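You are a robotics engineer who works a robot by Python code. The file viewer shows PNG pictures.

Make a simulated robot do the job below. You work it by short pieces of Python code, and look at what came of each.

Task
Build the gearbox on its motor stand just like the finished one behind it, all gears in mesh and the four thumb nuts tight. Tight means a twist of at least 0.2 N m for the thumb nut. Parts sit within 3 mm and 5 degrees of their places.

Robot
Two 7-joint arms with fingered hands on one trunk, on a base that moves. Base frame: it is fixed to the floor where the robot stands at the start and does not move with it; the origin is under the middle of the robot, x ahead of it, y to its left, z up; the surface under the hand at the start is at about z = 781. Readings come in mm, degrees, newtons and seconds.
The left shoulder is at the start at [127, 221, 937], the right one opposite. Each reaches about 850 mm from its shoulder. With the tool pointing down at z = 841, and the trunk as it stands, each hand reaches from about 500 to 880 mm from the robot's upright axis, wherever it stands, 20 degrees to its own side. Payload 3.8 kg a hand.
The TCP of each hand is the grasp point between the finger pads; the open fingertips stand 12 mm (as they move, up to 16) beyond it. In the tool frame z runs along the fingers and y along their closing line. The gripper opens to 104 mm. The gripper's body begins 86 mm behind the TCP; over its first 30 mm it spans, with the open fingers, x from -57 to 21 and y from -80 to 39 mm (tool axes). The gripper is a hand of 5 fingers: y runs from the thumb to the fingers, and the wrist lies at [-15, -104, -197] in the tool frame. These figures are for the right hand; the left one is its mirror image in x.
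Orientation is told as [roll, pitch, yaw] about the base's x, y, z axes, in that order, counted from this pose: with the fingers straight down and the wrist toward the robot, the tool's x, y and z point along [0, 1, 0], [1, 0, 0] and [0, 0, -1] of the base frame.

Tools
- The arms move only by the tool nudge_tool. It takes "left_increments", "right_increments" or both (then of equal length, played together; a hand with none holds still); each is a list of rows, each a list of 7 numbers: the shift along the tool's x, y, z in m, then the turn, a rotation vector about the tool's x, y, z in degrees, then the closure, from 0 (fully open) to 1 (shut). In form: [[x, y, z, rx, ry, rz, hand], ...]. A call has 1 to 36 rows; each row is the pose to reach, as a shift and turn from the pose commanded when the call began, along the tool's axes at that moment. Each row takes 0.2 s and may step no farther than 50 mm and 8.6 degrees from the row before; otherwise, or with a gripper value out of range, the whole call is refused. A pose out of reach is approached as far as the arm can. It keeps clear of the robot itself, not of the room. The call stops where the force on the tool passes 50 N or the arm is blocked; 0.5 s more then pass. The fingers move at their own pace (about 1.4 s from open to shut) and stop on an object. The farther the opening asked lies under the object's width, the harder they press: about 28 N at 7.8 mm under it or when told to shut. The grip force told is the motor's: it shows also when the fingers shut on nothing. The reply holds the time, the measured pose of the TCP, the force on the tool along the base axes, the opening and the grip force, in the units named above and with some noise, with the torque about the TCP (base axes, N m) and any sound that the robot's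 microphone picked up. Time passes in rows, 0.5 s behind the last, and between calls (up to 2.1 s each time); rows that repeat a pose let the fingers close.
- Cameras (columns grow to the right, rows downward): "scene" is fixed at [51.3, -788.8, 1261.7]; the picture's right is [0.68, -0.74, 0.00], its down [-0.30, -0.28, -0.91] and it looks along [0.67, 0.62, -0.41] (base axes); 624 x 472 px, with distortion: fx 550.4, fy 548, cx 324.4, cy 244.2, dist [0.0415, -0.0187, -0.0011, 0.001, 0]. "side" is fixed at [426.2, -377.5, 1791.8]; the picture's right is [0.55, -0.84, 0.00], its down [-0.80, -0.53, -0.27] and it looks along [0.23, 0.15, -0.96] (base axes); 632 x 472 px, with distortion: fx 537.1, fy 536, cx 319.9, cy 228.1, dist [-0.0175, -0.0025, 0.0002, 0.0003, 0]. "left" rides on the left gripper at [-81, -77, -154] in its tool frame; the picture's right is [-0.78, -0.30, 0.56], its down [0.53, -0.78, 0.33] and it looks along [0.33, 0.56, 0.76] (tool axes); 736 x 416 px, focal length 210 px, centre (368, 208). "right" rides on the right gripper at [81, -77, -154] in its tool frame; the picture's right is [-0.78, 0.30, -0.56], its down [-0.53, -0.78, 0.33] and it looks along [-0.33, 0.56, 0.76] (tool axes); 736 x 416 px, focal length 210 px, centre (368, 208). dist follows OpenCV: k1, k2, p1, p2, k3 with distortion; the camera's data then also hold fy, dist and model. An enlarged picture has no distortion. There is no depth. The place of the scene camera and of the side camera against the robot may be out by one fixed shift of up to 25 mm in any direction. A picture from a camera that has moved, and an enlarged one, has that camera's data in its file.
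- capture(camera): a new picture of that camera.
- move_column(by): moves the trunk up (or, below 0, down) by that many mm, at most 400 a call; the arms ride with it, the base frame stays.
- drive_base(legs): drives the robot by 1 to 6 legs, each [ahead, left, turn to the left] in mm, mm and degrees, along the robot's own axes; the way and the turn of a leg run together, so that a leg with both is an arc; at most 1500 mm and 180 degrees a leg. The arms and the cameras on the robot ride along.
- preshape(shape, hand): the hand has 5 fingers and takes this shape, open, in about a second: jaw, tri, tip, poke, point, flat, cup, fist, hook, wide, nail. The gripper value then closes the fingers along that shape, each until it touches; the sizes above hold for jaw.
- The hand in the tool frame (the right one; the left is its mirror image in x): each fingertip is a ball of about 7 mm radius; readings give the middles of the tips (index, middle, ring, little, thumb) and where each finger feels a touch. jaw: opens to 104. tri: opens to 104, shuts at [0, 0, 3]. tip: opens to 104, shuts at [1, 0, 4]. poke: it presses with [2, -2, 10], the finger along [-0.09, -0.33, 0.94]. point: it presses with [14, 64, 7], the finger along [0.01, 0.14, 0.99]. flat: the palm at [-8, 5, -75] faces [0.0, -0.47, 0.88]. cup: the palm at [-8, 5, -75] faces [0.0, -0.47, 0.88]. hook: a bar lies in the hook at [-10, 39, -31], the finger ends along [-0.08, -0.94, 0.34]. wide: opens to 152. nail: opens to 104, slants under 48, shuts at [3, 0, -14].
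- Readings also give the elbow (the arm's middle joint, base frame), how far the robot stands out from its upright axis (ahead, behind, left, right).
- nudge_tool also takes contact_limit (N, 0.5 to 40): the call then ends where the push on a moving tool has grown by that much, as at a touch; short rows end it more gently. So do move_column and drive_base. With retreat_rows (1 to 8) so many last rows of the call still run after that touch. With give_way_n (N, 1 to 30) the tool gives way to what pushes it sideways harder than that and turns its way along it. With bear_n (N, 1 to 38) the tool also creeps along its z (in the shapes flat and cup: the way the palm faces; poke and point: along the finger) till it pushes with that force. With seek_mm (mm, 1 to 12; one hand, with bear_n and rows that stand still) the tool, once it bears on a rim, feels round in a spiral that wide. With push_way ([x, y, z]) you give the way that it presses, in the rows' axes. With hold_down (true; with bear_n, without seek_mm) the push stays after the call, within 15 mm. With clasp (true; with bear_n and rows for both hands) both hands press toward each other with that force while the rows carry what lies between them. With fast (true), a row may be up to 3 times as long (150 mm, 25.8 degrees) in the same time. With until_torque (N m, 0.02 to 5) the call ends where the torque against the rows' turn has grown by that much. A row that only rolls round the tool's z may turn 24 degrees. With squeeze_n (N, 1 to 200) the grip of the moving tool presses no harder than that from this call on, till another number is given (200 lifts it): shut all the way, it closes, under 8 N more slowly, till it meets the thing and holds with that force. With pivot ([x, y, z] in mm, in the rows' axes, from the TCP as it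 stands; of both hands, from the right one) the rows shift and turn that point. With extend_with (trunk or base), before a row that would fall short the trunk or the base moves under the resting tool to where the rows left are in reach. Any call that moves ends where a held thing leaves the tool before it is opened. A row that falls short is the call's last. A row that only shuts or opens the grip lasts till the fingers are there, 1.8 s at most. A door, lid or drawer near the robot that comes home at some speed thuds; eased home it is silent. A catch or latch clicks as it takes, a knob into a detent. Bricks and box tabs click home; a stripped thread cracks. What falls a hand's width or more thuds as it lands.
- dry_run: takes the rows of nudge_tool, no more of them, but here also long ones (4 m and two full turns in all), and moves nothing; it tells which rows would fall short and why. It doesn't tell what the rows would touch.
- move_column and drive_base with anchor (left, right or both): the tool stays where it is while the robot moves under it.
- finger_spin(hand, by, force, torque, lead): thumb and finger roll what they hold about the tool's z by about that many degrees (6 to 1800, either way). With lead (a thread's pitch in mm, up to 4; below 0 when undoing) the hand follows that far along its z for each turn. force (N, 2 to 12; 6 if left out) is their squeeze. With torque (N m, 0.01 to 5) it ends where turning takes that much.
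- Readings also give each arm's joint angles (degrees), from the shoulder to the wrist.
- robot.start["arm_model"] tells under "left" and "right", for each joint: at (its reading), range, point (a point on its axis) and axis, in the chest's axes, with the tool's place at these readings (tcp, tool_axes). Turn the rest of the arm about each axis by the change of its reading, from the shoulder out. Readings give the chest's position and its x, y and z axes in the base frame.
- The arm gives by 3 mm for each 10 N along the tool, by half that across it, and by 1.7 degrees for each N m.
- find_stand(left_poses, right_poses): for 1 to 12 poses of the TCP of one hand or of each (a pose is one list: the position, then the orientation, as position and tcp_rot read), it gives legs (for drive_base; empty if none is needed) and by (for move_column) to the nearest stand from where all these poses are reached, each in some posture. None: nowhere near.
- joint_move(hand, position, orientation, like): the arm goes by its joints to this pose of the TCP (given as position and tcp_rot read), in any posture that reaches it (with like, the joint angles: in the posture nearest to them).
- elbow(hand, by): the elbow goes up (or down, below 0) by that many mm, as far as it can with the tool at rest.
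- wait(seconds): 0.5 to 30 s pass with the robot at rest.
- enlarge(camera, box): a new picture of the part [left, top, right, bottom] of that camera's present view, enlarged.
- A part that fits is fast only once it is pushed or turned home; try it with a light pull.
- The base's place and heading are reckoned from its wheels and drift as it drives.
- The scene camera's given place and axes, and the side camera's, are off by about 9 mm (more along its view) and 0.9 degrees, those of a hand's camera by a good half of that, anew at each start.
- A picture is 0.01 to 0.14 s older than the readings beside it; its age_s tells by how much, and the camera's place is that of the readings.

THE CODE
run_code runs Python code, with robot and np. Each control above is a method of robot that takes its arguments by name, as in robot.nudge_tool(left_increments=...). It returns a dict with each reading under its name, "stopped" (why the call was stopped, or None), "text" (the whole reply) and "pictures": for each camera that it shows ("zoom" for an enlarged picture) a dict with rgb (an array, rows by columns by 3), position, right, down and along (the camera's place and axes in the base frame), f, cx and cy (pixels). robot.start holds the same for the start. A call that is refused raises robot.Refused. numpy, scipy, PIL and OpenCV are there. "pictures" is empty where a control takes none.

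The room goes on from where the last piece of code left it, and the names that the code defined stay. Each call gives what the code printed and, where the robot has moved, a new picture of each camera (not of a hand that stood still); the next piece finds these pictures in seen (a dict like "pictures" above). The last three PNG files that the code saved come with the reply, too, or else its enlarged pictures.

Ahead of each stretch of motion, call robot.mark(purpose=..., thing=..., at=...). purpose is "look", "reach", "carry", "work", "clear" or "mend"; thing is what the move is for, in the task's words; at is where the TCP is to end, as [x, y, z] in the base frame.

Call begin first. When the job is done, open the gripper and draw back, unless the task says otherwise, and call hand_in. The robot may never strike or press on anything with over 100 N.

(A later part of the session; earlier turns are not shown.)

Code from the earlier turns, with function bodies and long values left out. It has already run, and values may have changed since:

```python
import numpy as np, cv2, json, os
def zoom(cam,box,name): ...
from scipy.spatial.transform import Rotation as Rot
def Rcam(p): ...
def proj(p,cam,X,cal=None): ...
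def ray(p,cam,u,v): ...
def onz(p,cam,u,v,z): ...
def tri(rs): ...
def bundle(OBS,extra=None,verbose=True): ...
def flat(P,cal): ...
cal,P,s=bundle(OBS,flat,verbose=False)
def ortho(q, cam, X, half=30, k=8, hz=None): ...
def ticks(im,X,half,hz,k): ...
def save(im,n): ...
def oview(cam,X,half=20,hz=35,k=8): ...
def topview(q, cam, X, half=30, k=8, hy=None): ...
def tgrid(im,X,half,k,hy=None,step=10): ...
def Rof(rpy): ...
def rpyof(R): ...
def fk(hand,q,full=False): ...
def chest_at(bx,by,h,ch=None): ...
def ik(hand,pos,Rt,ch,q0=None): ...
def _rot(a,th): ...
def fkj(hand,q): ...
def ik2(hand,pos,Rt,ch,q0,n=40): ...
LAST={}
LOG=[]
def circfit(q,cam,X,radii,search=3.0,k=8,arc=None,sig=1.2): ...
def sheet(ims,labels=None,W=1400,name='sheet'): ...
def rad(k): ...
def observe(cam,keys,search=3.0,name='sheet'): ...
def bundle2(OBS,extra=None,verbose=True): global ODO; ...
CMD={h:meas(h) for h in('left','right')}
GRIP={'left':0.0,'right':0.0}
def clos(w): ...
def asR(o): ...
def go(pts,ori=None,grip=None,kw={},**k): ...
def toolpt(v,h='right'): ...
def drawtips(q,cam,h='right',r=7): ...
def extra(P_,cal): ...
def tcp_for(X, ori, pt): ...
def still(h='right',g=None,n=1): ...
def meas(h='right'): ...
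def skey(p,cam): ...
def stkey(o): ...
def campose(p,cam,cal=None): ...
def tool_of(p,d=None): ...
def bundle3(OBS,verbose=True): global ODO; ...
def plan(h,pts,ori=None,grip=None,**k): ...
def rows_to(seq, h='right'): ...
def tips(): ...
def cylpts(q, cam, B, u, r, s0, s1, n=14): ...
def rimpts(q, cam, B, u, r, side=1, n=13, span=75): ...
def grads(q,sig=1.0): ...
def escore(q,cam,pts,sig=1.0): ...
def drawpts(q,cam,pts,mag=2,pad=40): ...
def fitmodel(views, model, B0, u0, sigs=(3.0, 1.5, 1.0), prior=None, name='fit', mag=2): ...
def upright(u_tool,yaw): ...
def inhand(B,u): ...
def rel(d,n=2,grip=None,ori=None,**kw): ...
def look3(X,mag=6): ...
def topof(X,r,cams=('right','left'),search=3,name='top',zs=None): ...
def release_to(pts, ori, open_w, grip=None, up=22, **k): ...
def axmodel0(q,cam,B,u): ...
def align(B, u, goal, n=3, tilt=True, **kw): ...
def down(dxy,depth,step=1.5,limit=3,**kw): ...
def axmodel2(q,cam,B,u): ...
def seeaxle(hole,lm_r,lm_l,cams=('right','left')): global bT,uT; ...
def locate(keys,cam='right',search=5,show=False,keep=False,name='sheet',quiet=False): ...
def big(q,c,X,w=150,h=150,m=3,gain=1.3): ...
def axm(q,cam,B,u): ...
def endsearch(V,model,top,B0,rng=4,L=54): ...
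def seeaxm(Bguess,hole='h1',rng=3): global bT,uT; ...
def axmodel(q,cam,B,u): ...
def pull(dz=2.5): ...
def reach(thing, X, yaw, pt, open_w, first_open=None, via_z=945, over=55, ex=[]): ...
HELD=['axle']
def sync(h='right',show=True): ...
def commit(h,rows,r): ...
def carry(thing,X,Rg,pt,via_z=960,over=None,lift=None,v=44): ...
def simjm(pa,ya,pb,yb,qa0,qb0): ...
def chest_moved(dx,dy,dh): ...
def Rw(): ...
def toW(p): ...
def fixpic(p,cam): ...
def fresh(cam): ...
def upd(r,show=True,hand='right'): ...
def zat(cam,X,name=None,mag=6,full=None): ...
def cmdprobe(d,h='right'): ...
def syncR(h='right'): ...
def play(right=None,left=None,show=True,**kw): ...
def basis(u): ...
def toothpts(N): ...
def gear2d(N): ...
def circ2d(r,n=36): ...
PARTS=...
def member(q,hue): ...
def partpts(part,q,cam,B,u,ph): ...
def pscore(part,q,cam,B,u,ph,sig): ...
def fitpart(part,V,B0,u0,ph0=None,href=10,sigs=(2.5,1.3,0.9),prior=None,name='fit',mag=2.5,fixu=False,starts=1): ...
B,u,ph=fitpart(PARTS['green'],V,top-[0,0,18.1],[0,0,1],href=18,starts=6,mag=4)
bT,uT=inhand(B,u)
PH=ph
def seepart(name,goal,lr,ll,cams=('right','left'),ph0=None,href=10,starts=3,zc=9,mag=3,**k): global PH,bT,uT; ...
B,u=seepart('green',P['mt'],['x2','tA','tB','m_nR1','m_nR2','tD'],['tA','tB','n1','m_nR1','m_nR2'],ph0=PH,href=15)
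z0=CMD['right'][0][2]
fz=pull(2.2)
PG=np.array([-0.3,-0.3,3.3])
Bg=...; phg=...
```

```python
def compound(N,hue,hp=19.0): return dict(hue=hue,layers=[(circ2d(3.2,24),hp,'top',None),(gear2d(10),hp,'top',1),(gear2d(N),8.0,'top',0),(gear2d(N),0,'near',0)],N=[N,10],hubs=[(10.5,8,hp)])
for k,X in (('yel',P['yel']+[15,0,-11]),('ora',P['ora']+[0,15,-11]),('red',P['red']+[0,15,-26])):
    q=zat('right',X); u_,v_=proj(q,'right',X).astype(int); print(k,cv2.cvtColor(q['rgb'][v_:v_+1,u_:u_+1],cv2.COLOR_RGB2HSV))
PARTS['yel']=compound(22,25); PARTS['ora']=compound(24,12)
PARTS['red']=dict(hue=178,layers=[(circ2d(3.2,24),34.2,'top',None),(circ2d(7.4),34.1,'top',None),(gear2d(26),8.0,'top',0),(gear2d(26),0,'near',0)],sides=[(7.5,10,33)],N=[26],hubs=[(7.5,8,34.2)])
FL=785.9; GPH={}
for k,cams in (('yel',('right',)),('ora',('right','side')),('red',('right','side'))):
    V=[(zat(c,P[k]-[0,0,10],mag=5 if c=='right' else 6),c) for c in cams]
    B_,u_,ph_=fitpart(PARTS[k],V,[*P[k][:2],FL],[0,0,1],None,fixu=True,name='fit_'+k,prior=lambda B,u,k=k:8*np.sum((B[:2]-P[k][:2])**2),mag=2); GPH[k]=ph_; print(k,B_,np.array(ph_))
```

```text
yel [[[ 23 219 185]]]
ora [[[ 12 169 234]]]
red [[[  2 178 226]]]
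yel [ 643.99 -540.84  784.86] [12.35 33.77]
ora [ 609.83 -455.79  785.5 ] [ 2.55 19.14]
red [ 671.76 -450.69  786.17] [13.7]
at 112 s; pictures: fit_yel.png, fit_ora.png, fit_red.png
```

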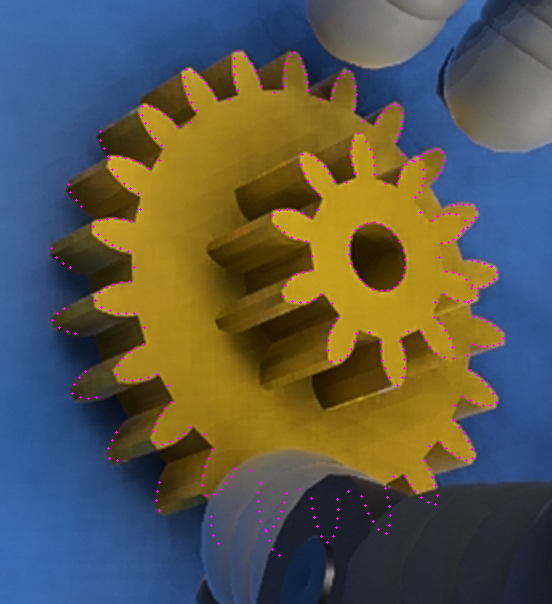

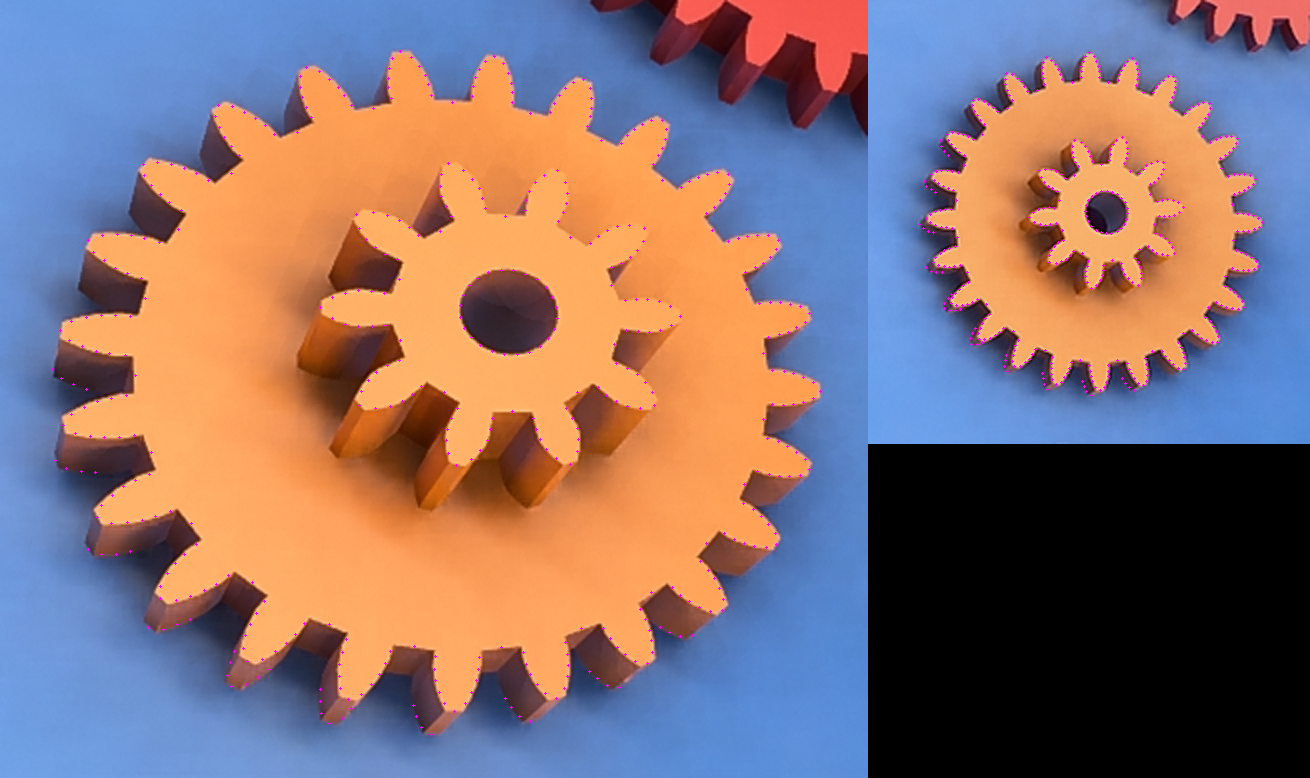

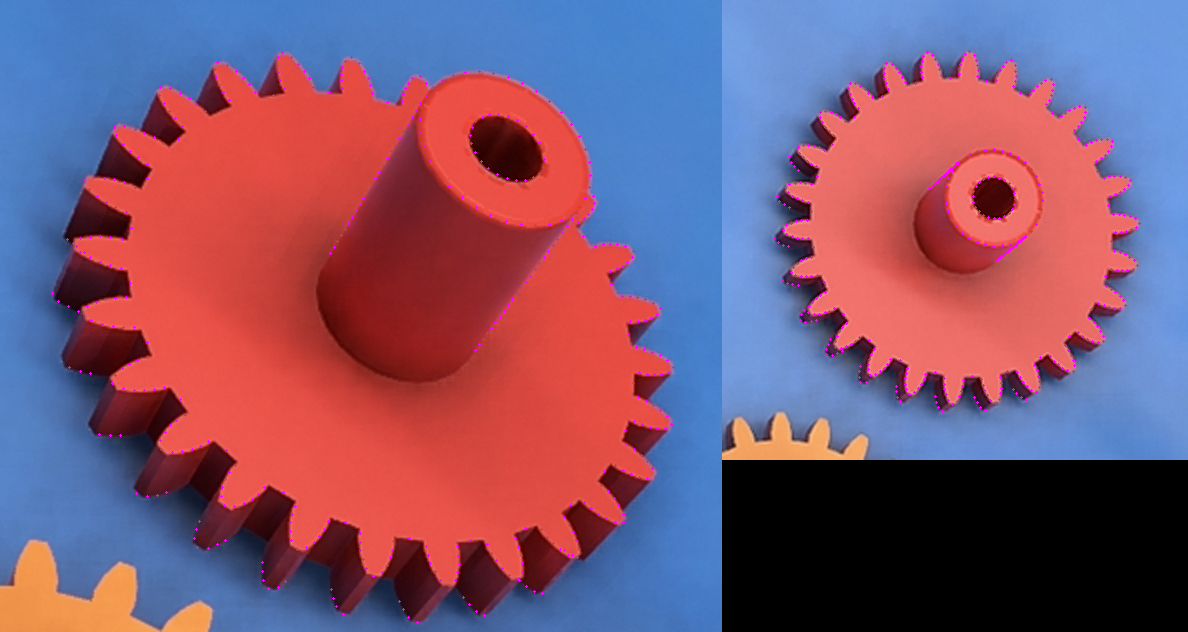

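```python
V=[(zat(c,P['ora']-[0,0,10],mag=5 if c=='right' else 6),c) for c in('right','side','scene')]
best=[]
for hw in (7.6,8,8.4):
  for hp in (18.6,19,19.4,19.8):
    pp=compound(24,12,hp); pp['layers'][2]=(gear2d(24),hw,'top',0)
    best.append((max(sum(pscore(pp,q,c,np.array([609.83,-455.79,z]),np.array([0,0,1.]),GPH['ora'],0.9) for q,c in V) for z in np.arange(785,786.6,.2)),hw,hp))
print(sorted(best)[-3:])
p0=CMD['right'][0]; g=GRIP['right']
r=play(right=rows_to([(p0+[0,1.0,-1.2],None,g),(p0+[0,1.0,-1.2],None,1.0)]),squeeze_n=12); tips()
locate(['red','ora','p3','p4','w2']); save(zat('right',P['yel']-[0,0,8],mag=5)['rgb'],'t1')
```

```text
[(np.float64(2892.028081086589), 8, 19), (np.float64(2914.897838882463), 7.6, 18.6), (np.float64(2918.506699343533), 7.6, 19)]
t=113.7 stop:  | pos [643.3, -538.9, 805.6] rot [-0.1, -3.0, np.float64(5.01)] F [-0.2, 0.0, 0.6] M [-0.01, 0.02, 0.0] w 17.3 gf 12.0
tips [[9.6, 15.9, 3.9], [-9.4, 17.9, 4.1], [0.3, -17.9, 3.4]] ['right_touch: [[5.5, 14.8, 5.4], [-8.3, 14.4, 4.9], -, -, [-4.1, -18.6, 11.8]]']
right corr [ 0.3  -0.15  0.48  0.03  0.03 -0.04] n 5 dropped [] rms 0.34 | true [ 643.53 -539.6   805.14] [-0.01 -3.    5.01] minus cmd [ 0.44 -0.58  0.23]
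at 114 s; pictures: scene, right, side, t1.png
```

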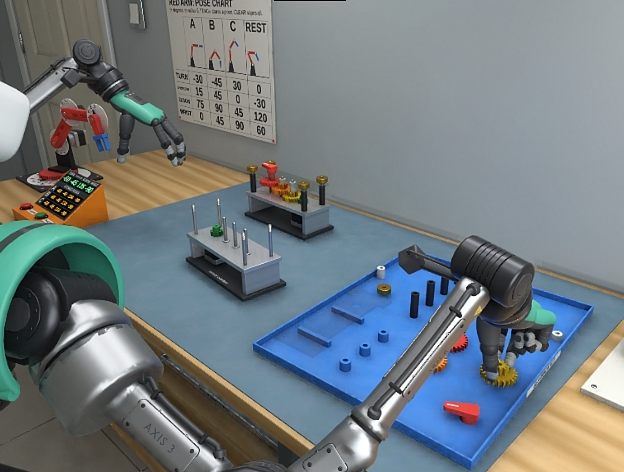

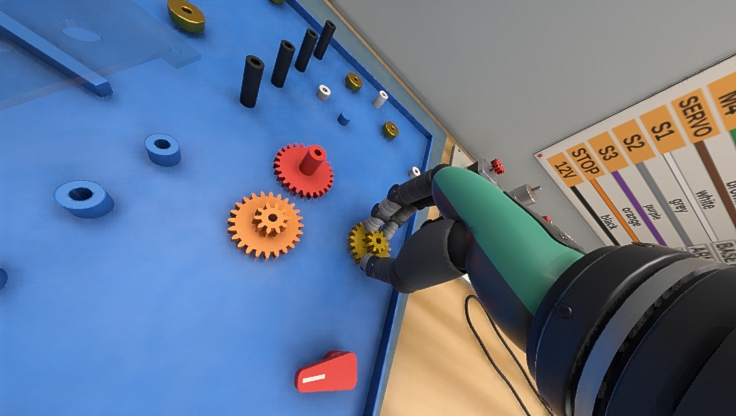

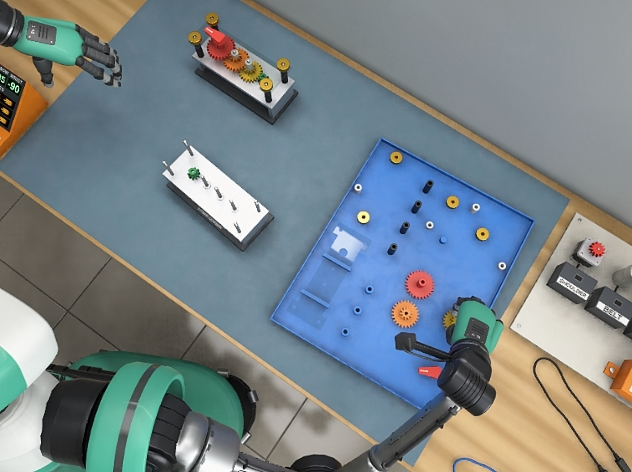

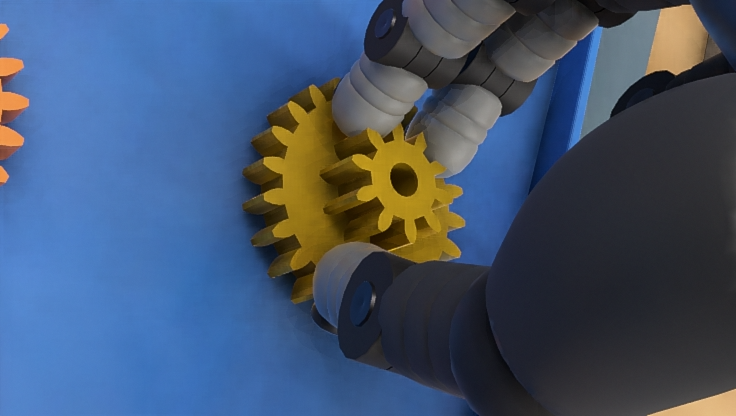

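```python
PARTS['yel']=compound(22,24,19.0); PARTS['ora']=compound(24,12,19.0)
for k,N in(('yel',22),('ora',24)): PARTS[k]['layers'][2]=(gear2d(N),7.8,'top',0)
p0=CMD['right'][0]
r=play(right=rows_to([(p0+[0.8,0,z],None,1.0) for z in (1.0,1.9,1.9,1.9)])); tips()
locate(['red','ora','p3','p4','w2']); save(zat('right',P['yel']-[0,0,8],mag=5)['rgb'],'t1')
```

```text
t=114.7 stop:  | pos [643.3, -538.6, 806.6] rot [-0.1, -3.0, np.float64(5.01)] F [-0.3, 0.0, -0.9] M [0.01, -0.01, -0.04] w 17.3 gf 12.5
tips [[9.6, 15.9, 3.9], [-9.4, 17.9, 4.1], [0.3, -17.9, 3.4]] ['right_mean force: [-0.37, 0.08, 0.0]', 'right_touch: [[5.5, 14.8, 5.5], [-7.9, 14.1, 5.4], -, -, [-4.2, -19.4, 12.2]]']
right corr [ 0.48  0.29  0.52  0.04  0.01 -0.07] n 5 dropped [] rms 0.32 | true [ 644.17 -539.63  806.7 ] [ 0.08 -3.02  5.  ] minus cmd [ 0.27 -0.6  -0.11]
at 115 s; pictures: scene, side, t1.png
```

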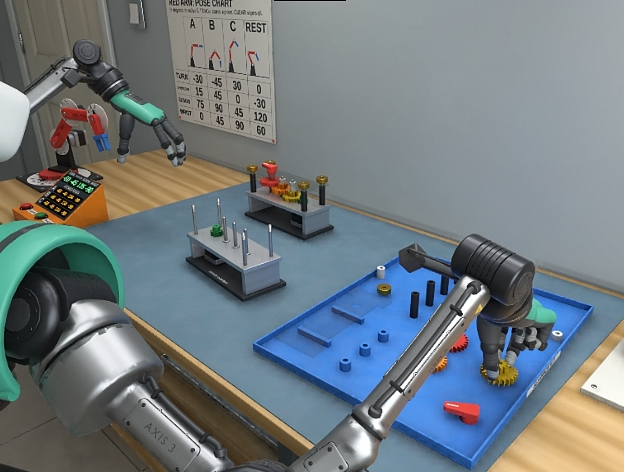

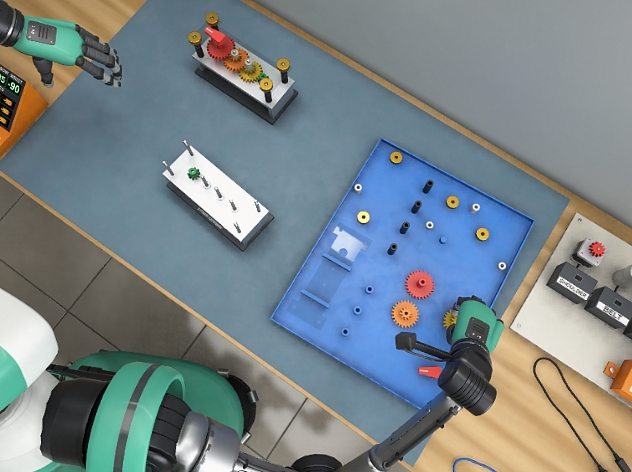

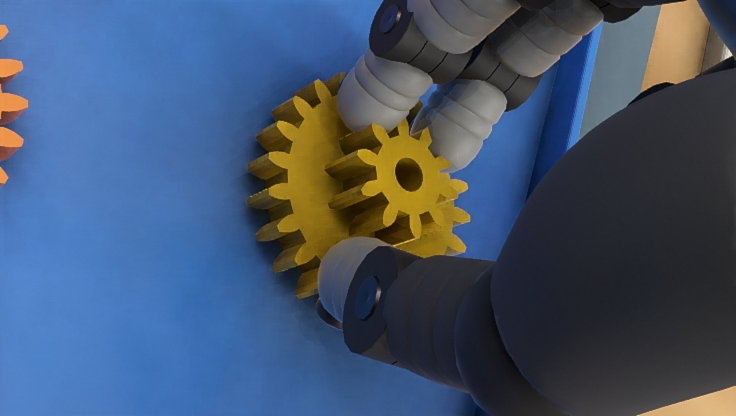

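```python
def inview(name,ph0=None,cams=('right',),lr=('red','ora','p3','p4','w2'),**k):
    global bT,uT,PH
    locate(list(lr),quiet=True)
    for c in cams[1:]: fresh(c)
    pt,Rt=meas(); Bp=pt+Rt@bT; up=Rt@uT; V=[(zat(c,Bp+up*9,mag=5 if c=='right' else 6),c) for c in cams]
    B,u,PH=fitpart(PARTS[name],V,Bp,up,ph0,mag=2,**k); bT,uT=inhand(B,u)
    print('B',B,'u',u*100,'phase',np.array(PH),'tool',bT,uT*100); return B,u
bT=np.array([-0.8,3.3,19.6]); uT=Rof([0,-3,5]).T@[0,0,1.]
B,u=inview('yel',cams=('right','scene'),starts=2)
robot.mark(purpose='carry',thing='yellow gear',at=[602,-23,912])
r=go([CMD['right'][0]+[0,0,10]],v=12,acc=6); tips()
r=upd(robot.wait(seconds=2)); LOG.append(r['text']); tips()
B,u=inview('yel',PH,cams=('right','scene'),starts=2)
```

```text
scores [np.float64(1717.2), np.float64(1717.0)]
B [ 648.67 -540.68  788.09] u [-0.98  0.29 99.99] phase [10.54 31.85] tool [-1.47  3.41 18.82] [  0.51   4.32 -99.91]
t=115.6 stop:  | pos [645.1, -538.6, 817.0] rot [-0.1, -3.0, np.float64(5.01)] F [-0.4, 0.1, 0.2] M [-0.01, -0.02, 0.0] w 17.3 gf 11.9
tips [[9.6, 15.9, 3.9], [-9.4, 17.9, 4.1], [0.3, -17.9, 3.4]] ['right_touch: [[4.7, 15.2, 6.4], [-8.2, 14.2, 5.4], -, -, [-3.3, -18.7, 12.2]]']
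t=117.6 stop:  | pos [645.1, -538.6, 816.8] rot [-0.1, -3.0, np.float64(5.01)] F [-0.1, 0.3, -0.1] M [-0.01, -0.02, 0.02] w 17.3 gf 11.9
tips [[9.6, 15.9, 3.9], [-9.4, 17.9, 4.1], [0.3, -17.9, 3.4]] ['right_mean force: [0.05, -0.13, -0.06]', 'right_touch: [[5.1, 14.8, 6.3], [-8.1, 13.4, 4.7], -, -, [-4.2, -19.2, 12.7]]']
scores [np.float64(1681.6), np.float64(1679.8)]
B [ 649.57 -540.79  798.68] u [-1.54  0.34 99.99] phase [10.56 31.84] tool [-1.59  3.56 18.96] [  0.48   3.72 -99.93]
at 118 s; pictures: scene, right, side, fit.png
```

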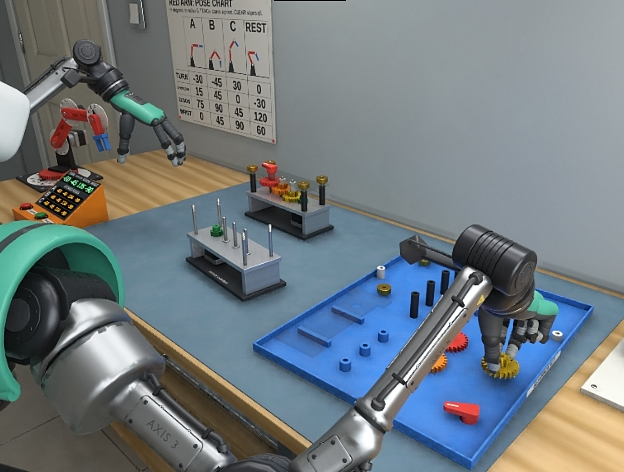

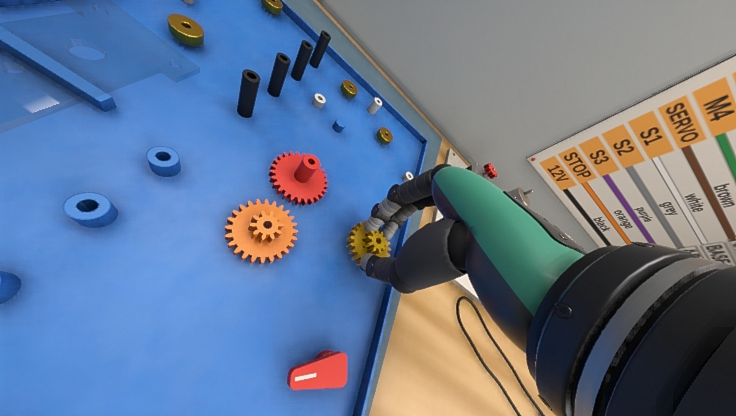

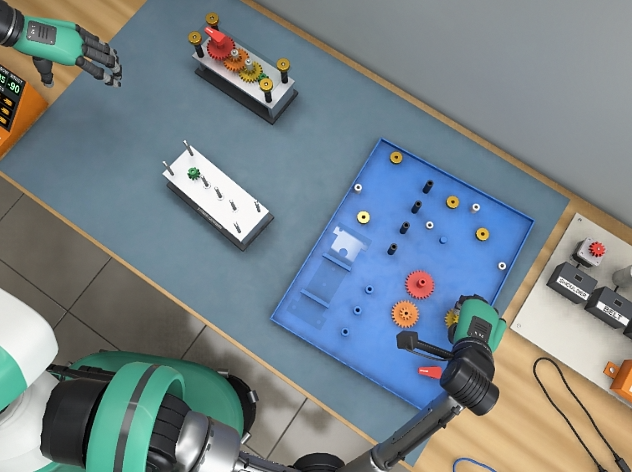

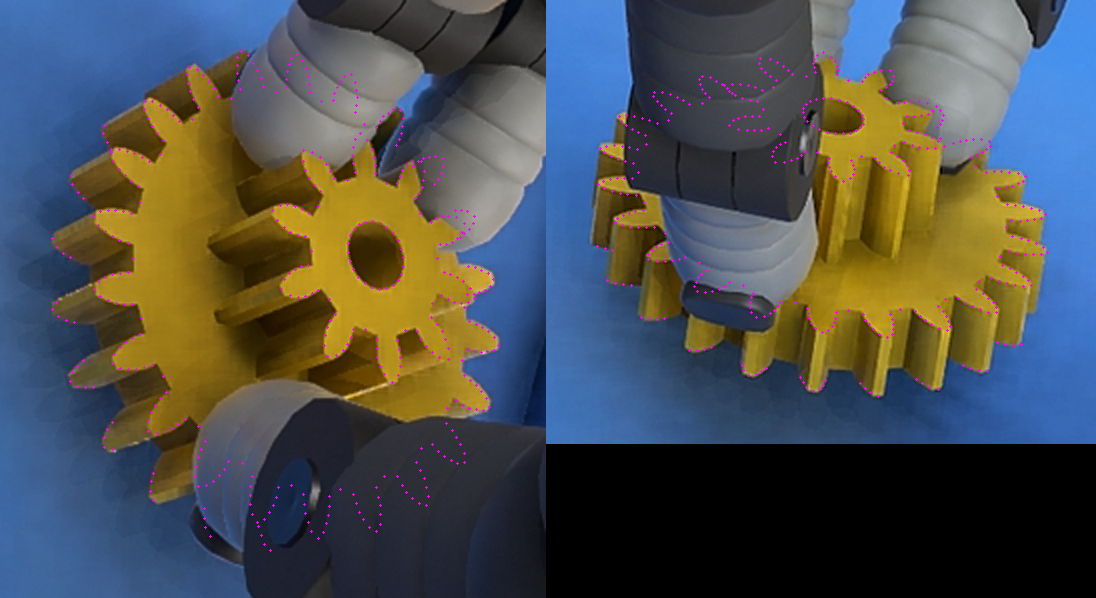

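```python
def meshphase(Cw,Nw,Cp,php):
    al=np.degrees(np.arctan2(Cp[1]-Cw[1],Cp[0]-Cw[0])); dg=(php-(al+180)+18)%36-18
    return (al-dg*10/Nw+180/Nw)%(360/Nw)
def wrap(a,p): return (a+p/2)%p-p/2
want=meshphase(P['h1'],22,Bg,phg[0]); dy=wrap(want-PH[0],360/22); print(want,dy)
def upright2(uT,dyaw):
    # present orientation, turned by dyaw about the vertical and tilted so the part's axis stands upright
    R=_rot([0,0,1],np.radians(dyaw))@CMD['right'][1]; a=R@uT; ax=np.cross(a,[0,0,1.]); s=np.linalg.norm(ax)
    return Rot.from_rotvec(ax/max(s,1e-9)*np.arcsin(s)).as_matrix()@R
BIAS=np.array([0.6,-0.2,-0.6]); Rg=upright2(uT,dy); PH=[PH[0]+dy,PH[1]+dy]
r=carry('yellow gear',[*P['h1'][:2],890.1+3.5],Rg,bT,via_z=950,lift=900,v=40)
LR=['x2','x3','tA','tB','tC','tD','m_nR1','m_nR2']; LL=['x3','tA','tB','n1','w1','m_nR1','m_nR2']
if r: B,u=seepart('yel',P['x1'],LR,LL,ph0=PH,starts=2,mag=2)
```

```text
3.9656716269726324 -6.596712775514714
t=122.1 stop:  | pos [597.4, -21.7, 912.4] rot [0.3, -2.2, np.float64(-1.39)] F [-0.1, 0.1, -0.7] M [-0.01, -0.04, 0.02] w 17.2 gf 12.1
tips [[9.6, 15.9, 3.9], [-9.4, 17.9, 4.1], [0.3, -17.9, 3.4]] ['right_touch: [[5.8, 15.7, 5.6], [-8.7, 14.9, 5.2], -, -, [-4.4, -19.7, 12.3]]']
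right corr [ 0.03  0.48  0.36  0.03  0.01 -0.02] n 5 dropped ['x2', 'x3', 'tC'] rms 0.29 | true [598.31 -21.1  913.06] [ 0.22 -2.16 -1.48] minus cmd [0.81 0.5  0.05]
scores [np.float64(1780.4), np.float64(1779.7)]
bottom minus goal [0.09 1.24 5.28] u [-0.36 -1.06 99.99] phase [ 3.98 25.15] tool [-1.23  3.51 17.91] [-0.01  0.03 -1.  ]
at 122 s; pictures: scene, right, side, fit.png
```

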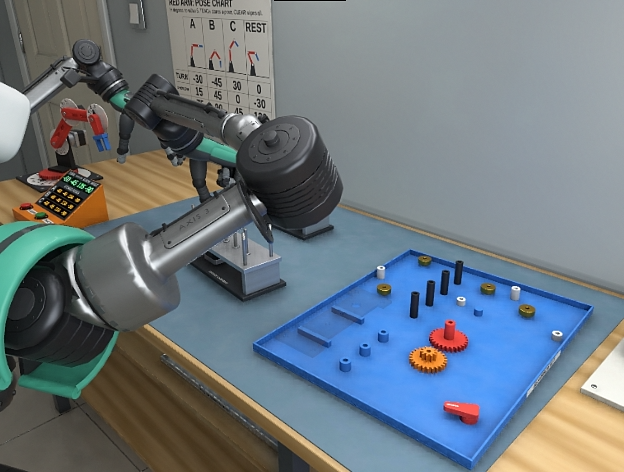

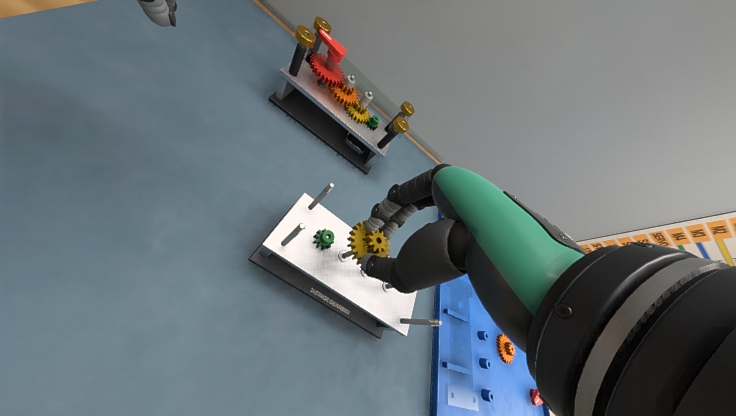

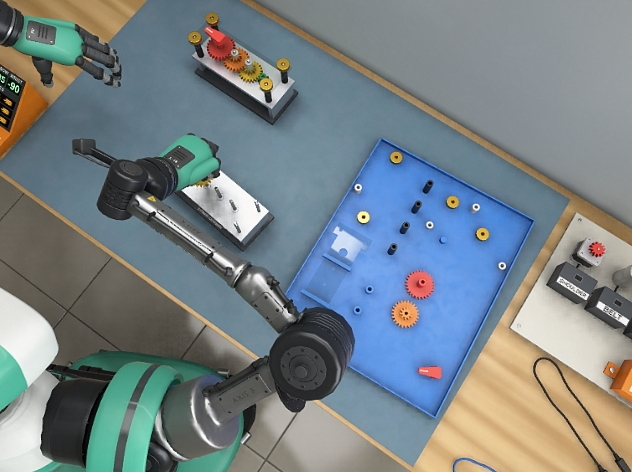

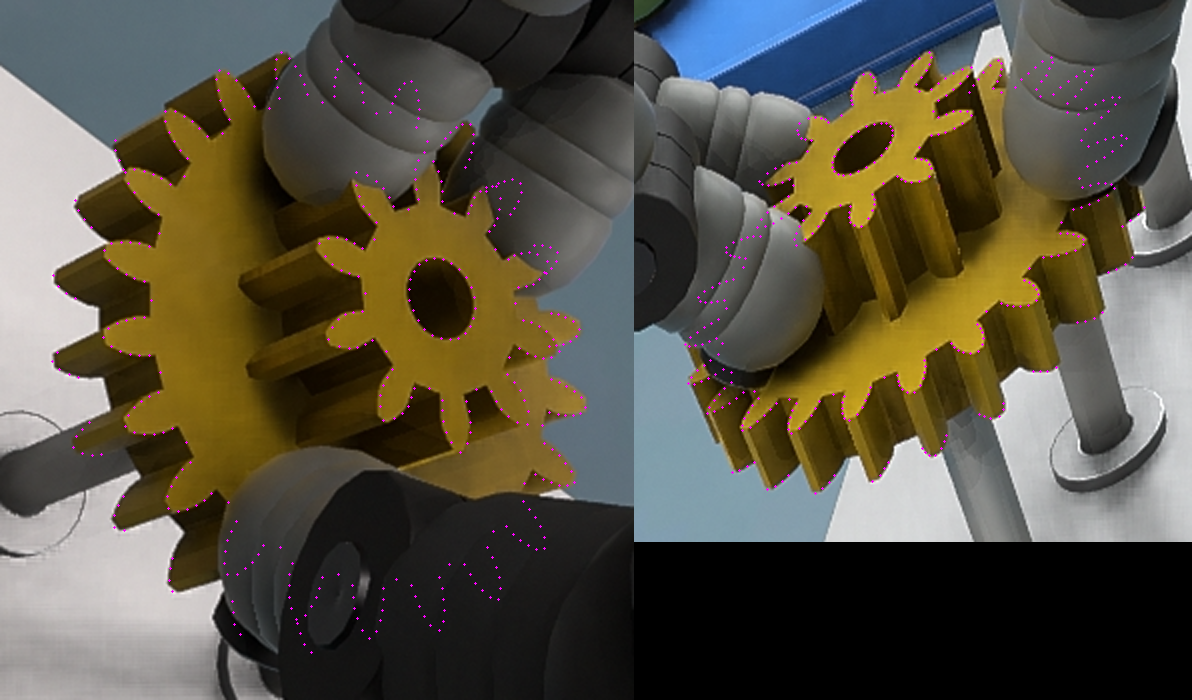

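```python
fresh('side')
B,u=seepart('yel',P['h1'],['tA','tB','tD','m_nR1','m_nR2','m_nL2','h1'],LL+['h2','h3'],cams=('right','left','side'),ph0=PH,starts=2,mag=2)
```

```text
right corr [-0.05  0.35  0.48  0.09  0.   -0.03] n 7 dropped [] rms 0.39 | true [598.25 -21.09 913.12] [ 0.28 -2.17 -1.49] minus cmd [0.74 0.51 0.11]
scores [np.float64(2080.5), np.float64(2080.4)]
bottom minus goal [ 0.18  0.96 50.41] u [-0.6  -0.94 99.99] phase [ 3.95 25.1 ] tool [-1.34  3.6  18.06] [-0.    0.03 -1.  ]
at 122 s; pictures: fit.png
```

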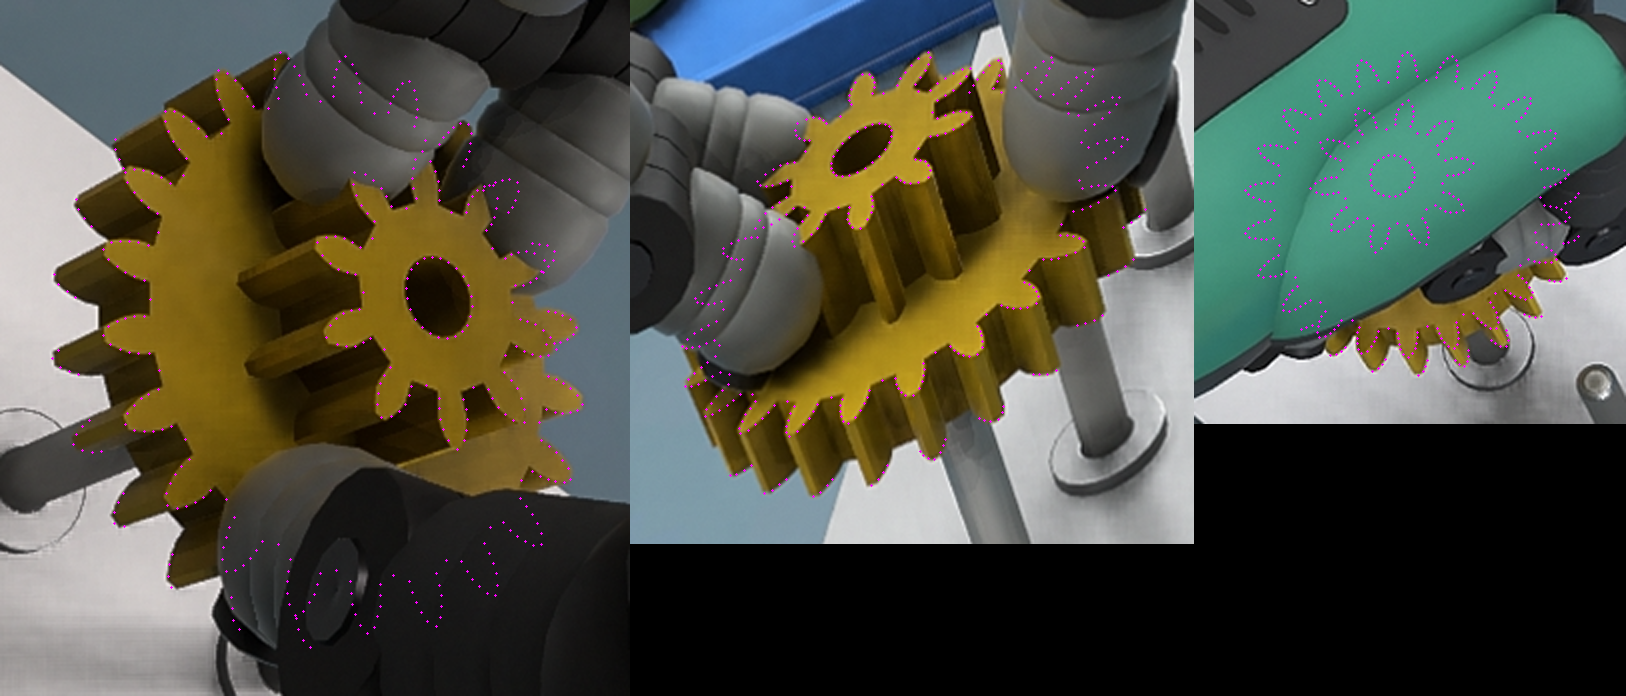

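```python
z0=CMD['right'][0][2]
r=down([-0.15,-1.05],12,step=1.5,limit=2.5); tips(); print('went down',z0-CMD['right'][0][2])
if not r['stopped']:
    r=down([0,0],29,step=4,limit=3); tips()
    B,u=seepart('yel',P['h1'],['tA','tB','tD','m_nR1','m_nR2','x3'],LL,cams=('right','left'),ph0=PH,starts=1,mag=2)
else: look3(P['x1'])
```

```text
t=124.2 stop:  | pos [596.6, -22.0, 901.3] rot [0.2, -1.9, np.float64(-1.39)] F [-0.6, -0.9, -0.6] M [-0.01, -0.03, -0.01] w 17.2 gf 11.7
   >> heard: pop
tips [[9.6, 15.9, 3.9], [-9.4, 17.9, 4.1], [0.3, -17.9, 3.4]] ['right_touch: [[6.0, 14.7, 6.5], [-8.6, 15.3, 5.3], -, -, [-4.7, -19.1, 12.6]]']
went down 12.0
t=126.2 stop:  | pos [597.2, -23.0, 872.6] rot [0.2, -1.9, np.float64(-1.39)] F [-1.0, 0.3, 1.2] M [0.01, -0.01, 0.02] w 17.2 gf 11.7
tips [[8.6, 14.6, 4.5], [-9.4, 17.9, 4.1], [0.3, -17.9, 3.4]] ['right_touch: [[6.4, 14.7, 6.3], [-7.3, 14.5, 4.2], -, -, [-3.8, -19.1, 11.9]]']
right corr [-0.62 -0.31 -0.55  0.05 -0.01 -0.04] n 5 dropped ['x3'] rms 0.38 | true [598.53 -22.95 871.86] [ 0.27 -2.07 -1.48] minus cmd [ 1.17 -0.3  -0.15]
bottom minus goal [ 0.23 -0.71  9.3 ] u [-0.14 -1.04 99.99] phase [ 3.97 25.27] tool [-1.16  3.41 17.89] [-0.01  0.04 -1.  ]
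at 126 s; pictures: scene, right, side, fit.png
```

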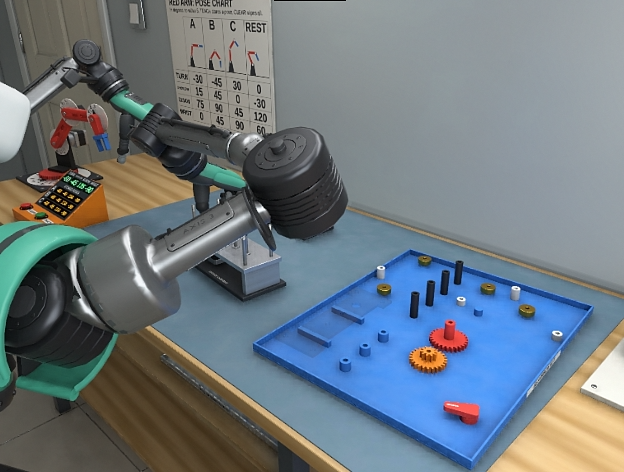

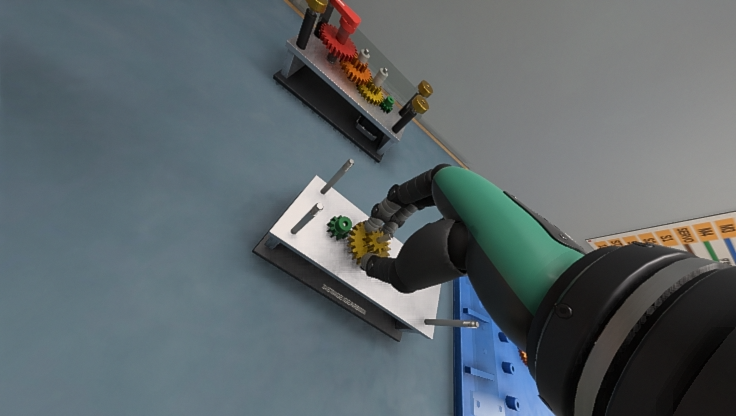

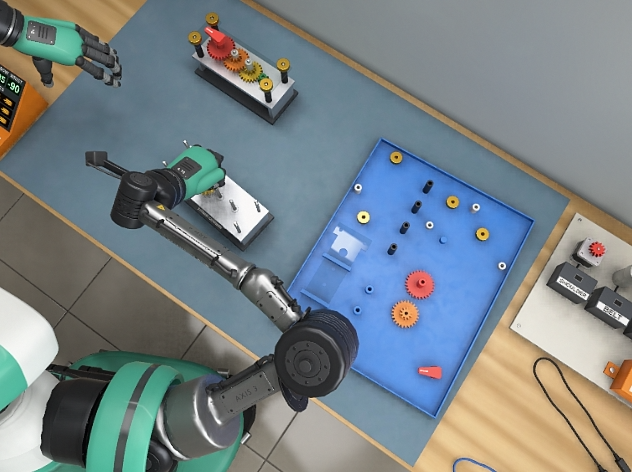

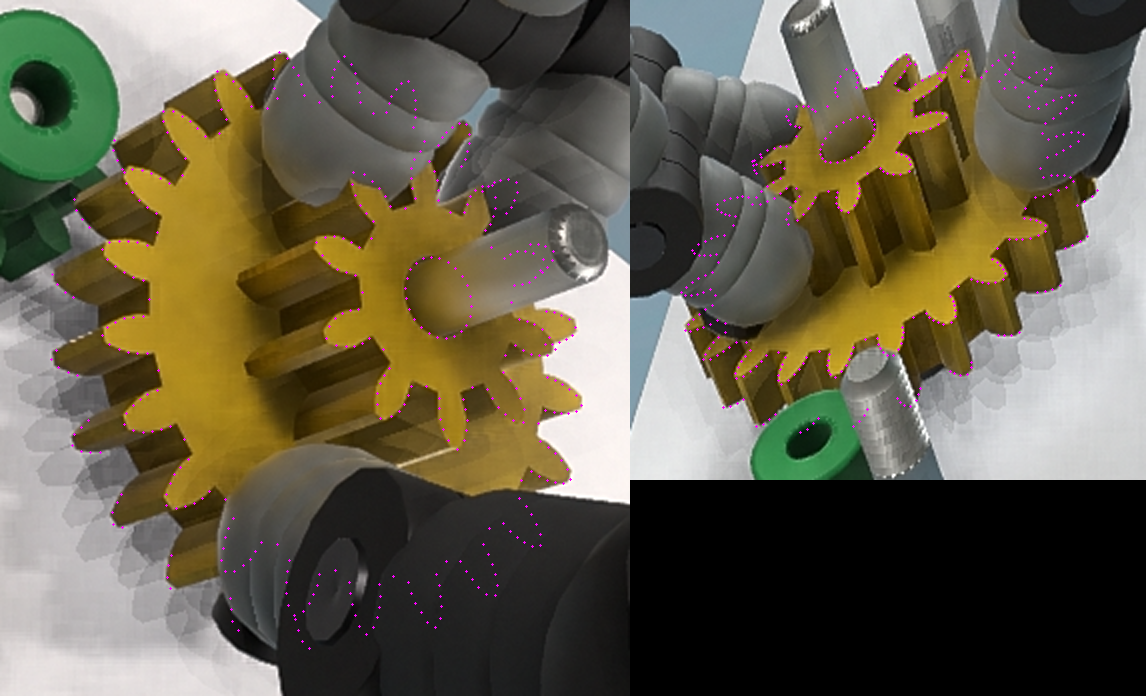

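```python
z0=CMD['right'][0][2]
robot.mark(purpose='work',thing='yellow gear',at=(CMD['right'][0]-[0,0,9.5]).tolist())
r=down([-0.2,0.6],12,step=1.2,limit=4); tips(); print('went down',z0-CMD['right'][0][2])
B,u=seepart('yel',P['h1'],['tA','tB','tD','m_nR1','m_nR2'],LL,cams=('right','left'),ph0=PH,starts=1,mag=2)
print(topof(P['x1'],[1.9],search=2))
save(zat('right',(P['h1']+P['mt'])/2)['rgb'],'t1')
```

```text
t=129.1 stop: stopped in row 11 (right hand): the force on the tool changed by as mu | pos [597.3, -21.8, 862.5] rot [0.2, -1.9, np.float64(-1.39)] F [-1.2, -0.4, 1.5] M [0.01, 0.01, -0.02] w 17.2 gf 12.1
   sync [597.34 -21.46 863.24] moved [0.19 0.59 0.6 ]
tips [[8.6, 14.6, 4.5], [-9.4, 17.9, 4.1], [0.3, -17.9, 3.4]] ['right_touch: [[6.2, 14.9, 5.5], [-8.5, 15.5, 4.7], -, -, [-3.6, -19.7, 12.4]]']
went down 8.774850333565496
right corr [ 1.05 -1.11  0.11  0.03 -0.02 -0.04] n 5 dropped [] rms 0.33 | true [598.47 -22.57 862.88] [ 0.22 -2.06 -1.47] minus cmd [ 1.13 -1.11 -0.36]
bottom minus goal [ 0.34 -0.55  0.08] u [-1.18 -0.46 99.99] phase [ 3.95 25.7 ] tool [-1.36  3.57 18.14] [-0.    0.02 -1.  ]
(array([602.61, -23.92, 890.02]), [0.06, 0.06])
at 129 s; pictures: scene, right, side, fit.png, top.png, t1.png
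```

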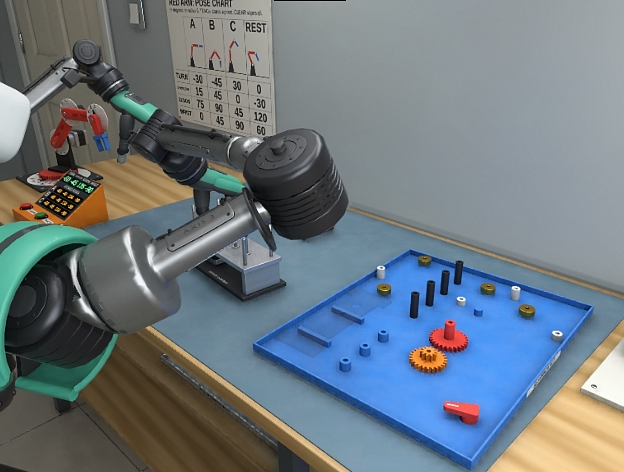

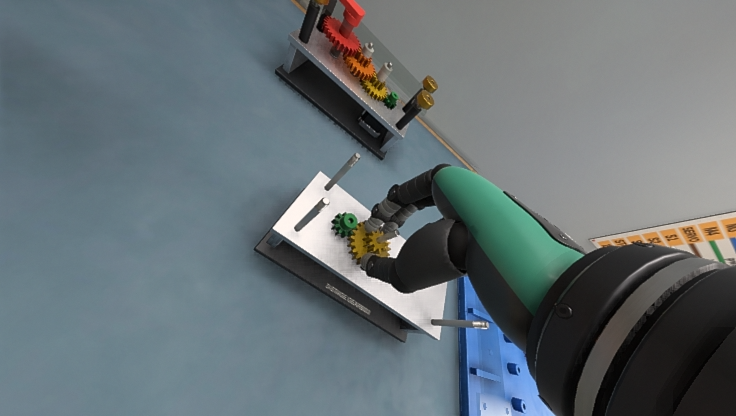

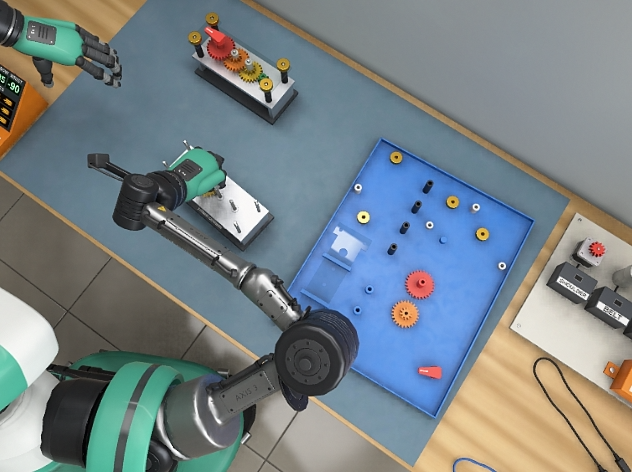

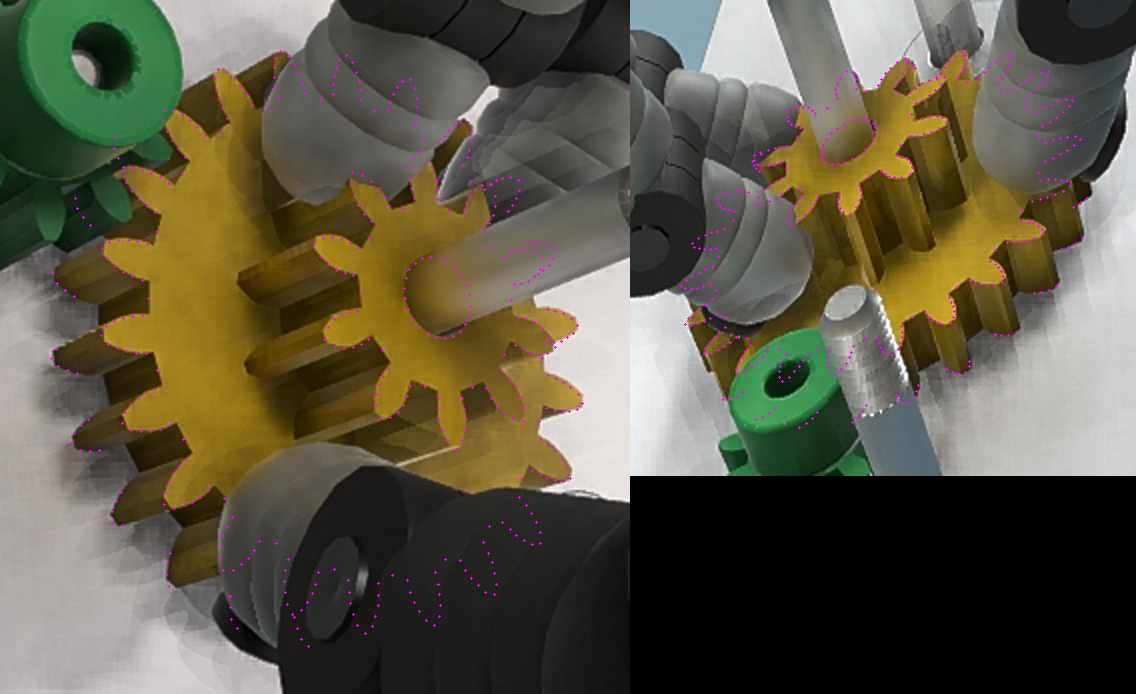

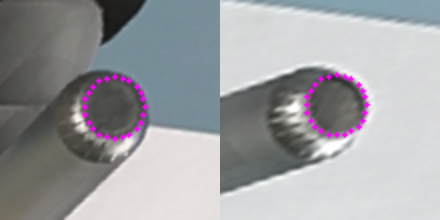

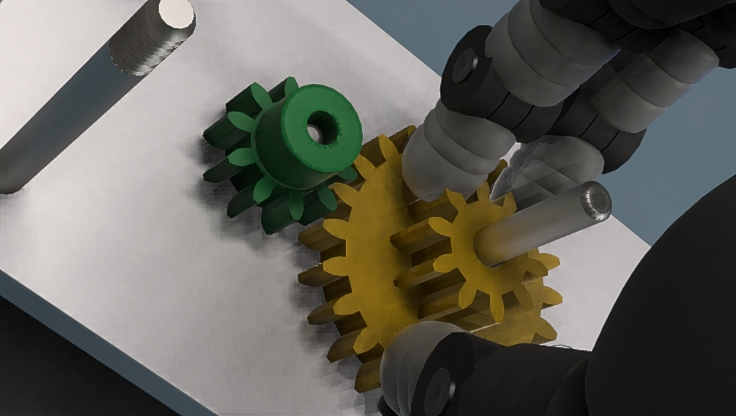

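```python
def press_axle(key,yaw=3,w=27,first_open=True,up=908,limit=6,lr=None):
    if first_open:
        robot.mark(purpose='clear',thing=HELD[0],at=[*CMD['right'][0][:2],up]); play(right=still(g=clos(w)))
    p0=CMD['right'][0]; tip=np.array(LAST['right_fingertips'][0]); X=np.array([*P[key][:2],890.1])
    tgt=tcp_for(X+[0,0,2.5],yaw,[tip[0],tip[1]+0.8,10.8])-BIAS
    robot.mark(purpose='work',thing='axle',at=(tgt-[0,0,3]).tolist())
    go([[p0[0],p0[1],up],[tgt[0],tgt[1],up],tgt],yaw,blend=8,v=22,acc=9,ospan=(.4,.9))
    locate(lr or ['tA','tB','tD','m_nR1','m_nR2'],quiet=True); pt,Rt=meas(); tip=np.array(LAST['right_fingertips'][0])
    e=X-(pt+Rt@[tip[0],tip[1]+0.8,10.8]); print('axle top minus tip',e)
    if np.hypot(*e[:2])<3: r=down(e[:2],-e[2]+4.5,step=0.9,limit=limit); tips(); return r
BIAS=np.array([0.9,-0.6,-0.4])
r=press_axle('x1')
look3(P['h1']+[0,0,25])
```

```text
t=130.2 stop:  | pos [597.4, -21.8, 862.4] rot [0.2, -2.1, np.float64(-1.39)] F [0.8, -0.2, 1.2] M [0.03, 0.01, 0.02] w 27.8 gf 0.1
t=131.8 stop:  | pos [581.3, -32.2, 903.0] rot [0.0, 0.3, np.float64(3.01)] F [-0.3, -0.3, 0.0] M [-0.01, 0.0, 0.03] w 27.3 gf 0.0
axle top minus tip [-0.31 -0.28 -1.85]
t=134.0 stop: stopped in row 8 (right hand): the force on the tool changed by as muc | pos [581.1, -33.5, 900.4] rot [0.2, -0.3, np.float64(3.21)] F [0.9, 0.7, 0.6] M [0.0, -0.02, 0.03] w 27.7 gf 0.1
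   sync [579.87 -33.39 901.24] moved [-0.16 -0.58  0.26]
   >> heard: snap
tips [[9.5, 20.0, 4.3], [-8.9, 21.1, 4.4], [0.6, -21.9, 3.5]] ['right_touch: [[8.4, 20.8, 11.8], -, -, -, -]']
at 134 s; pictures: scene, right, side, look.png
```

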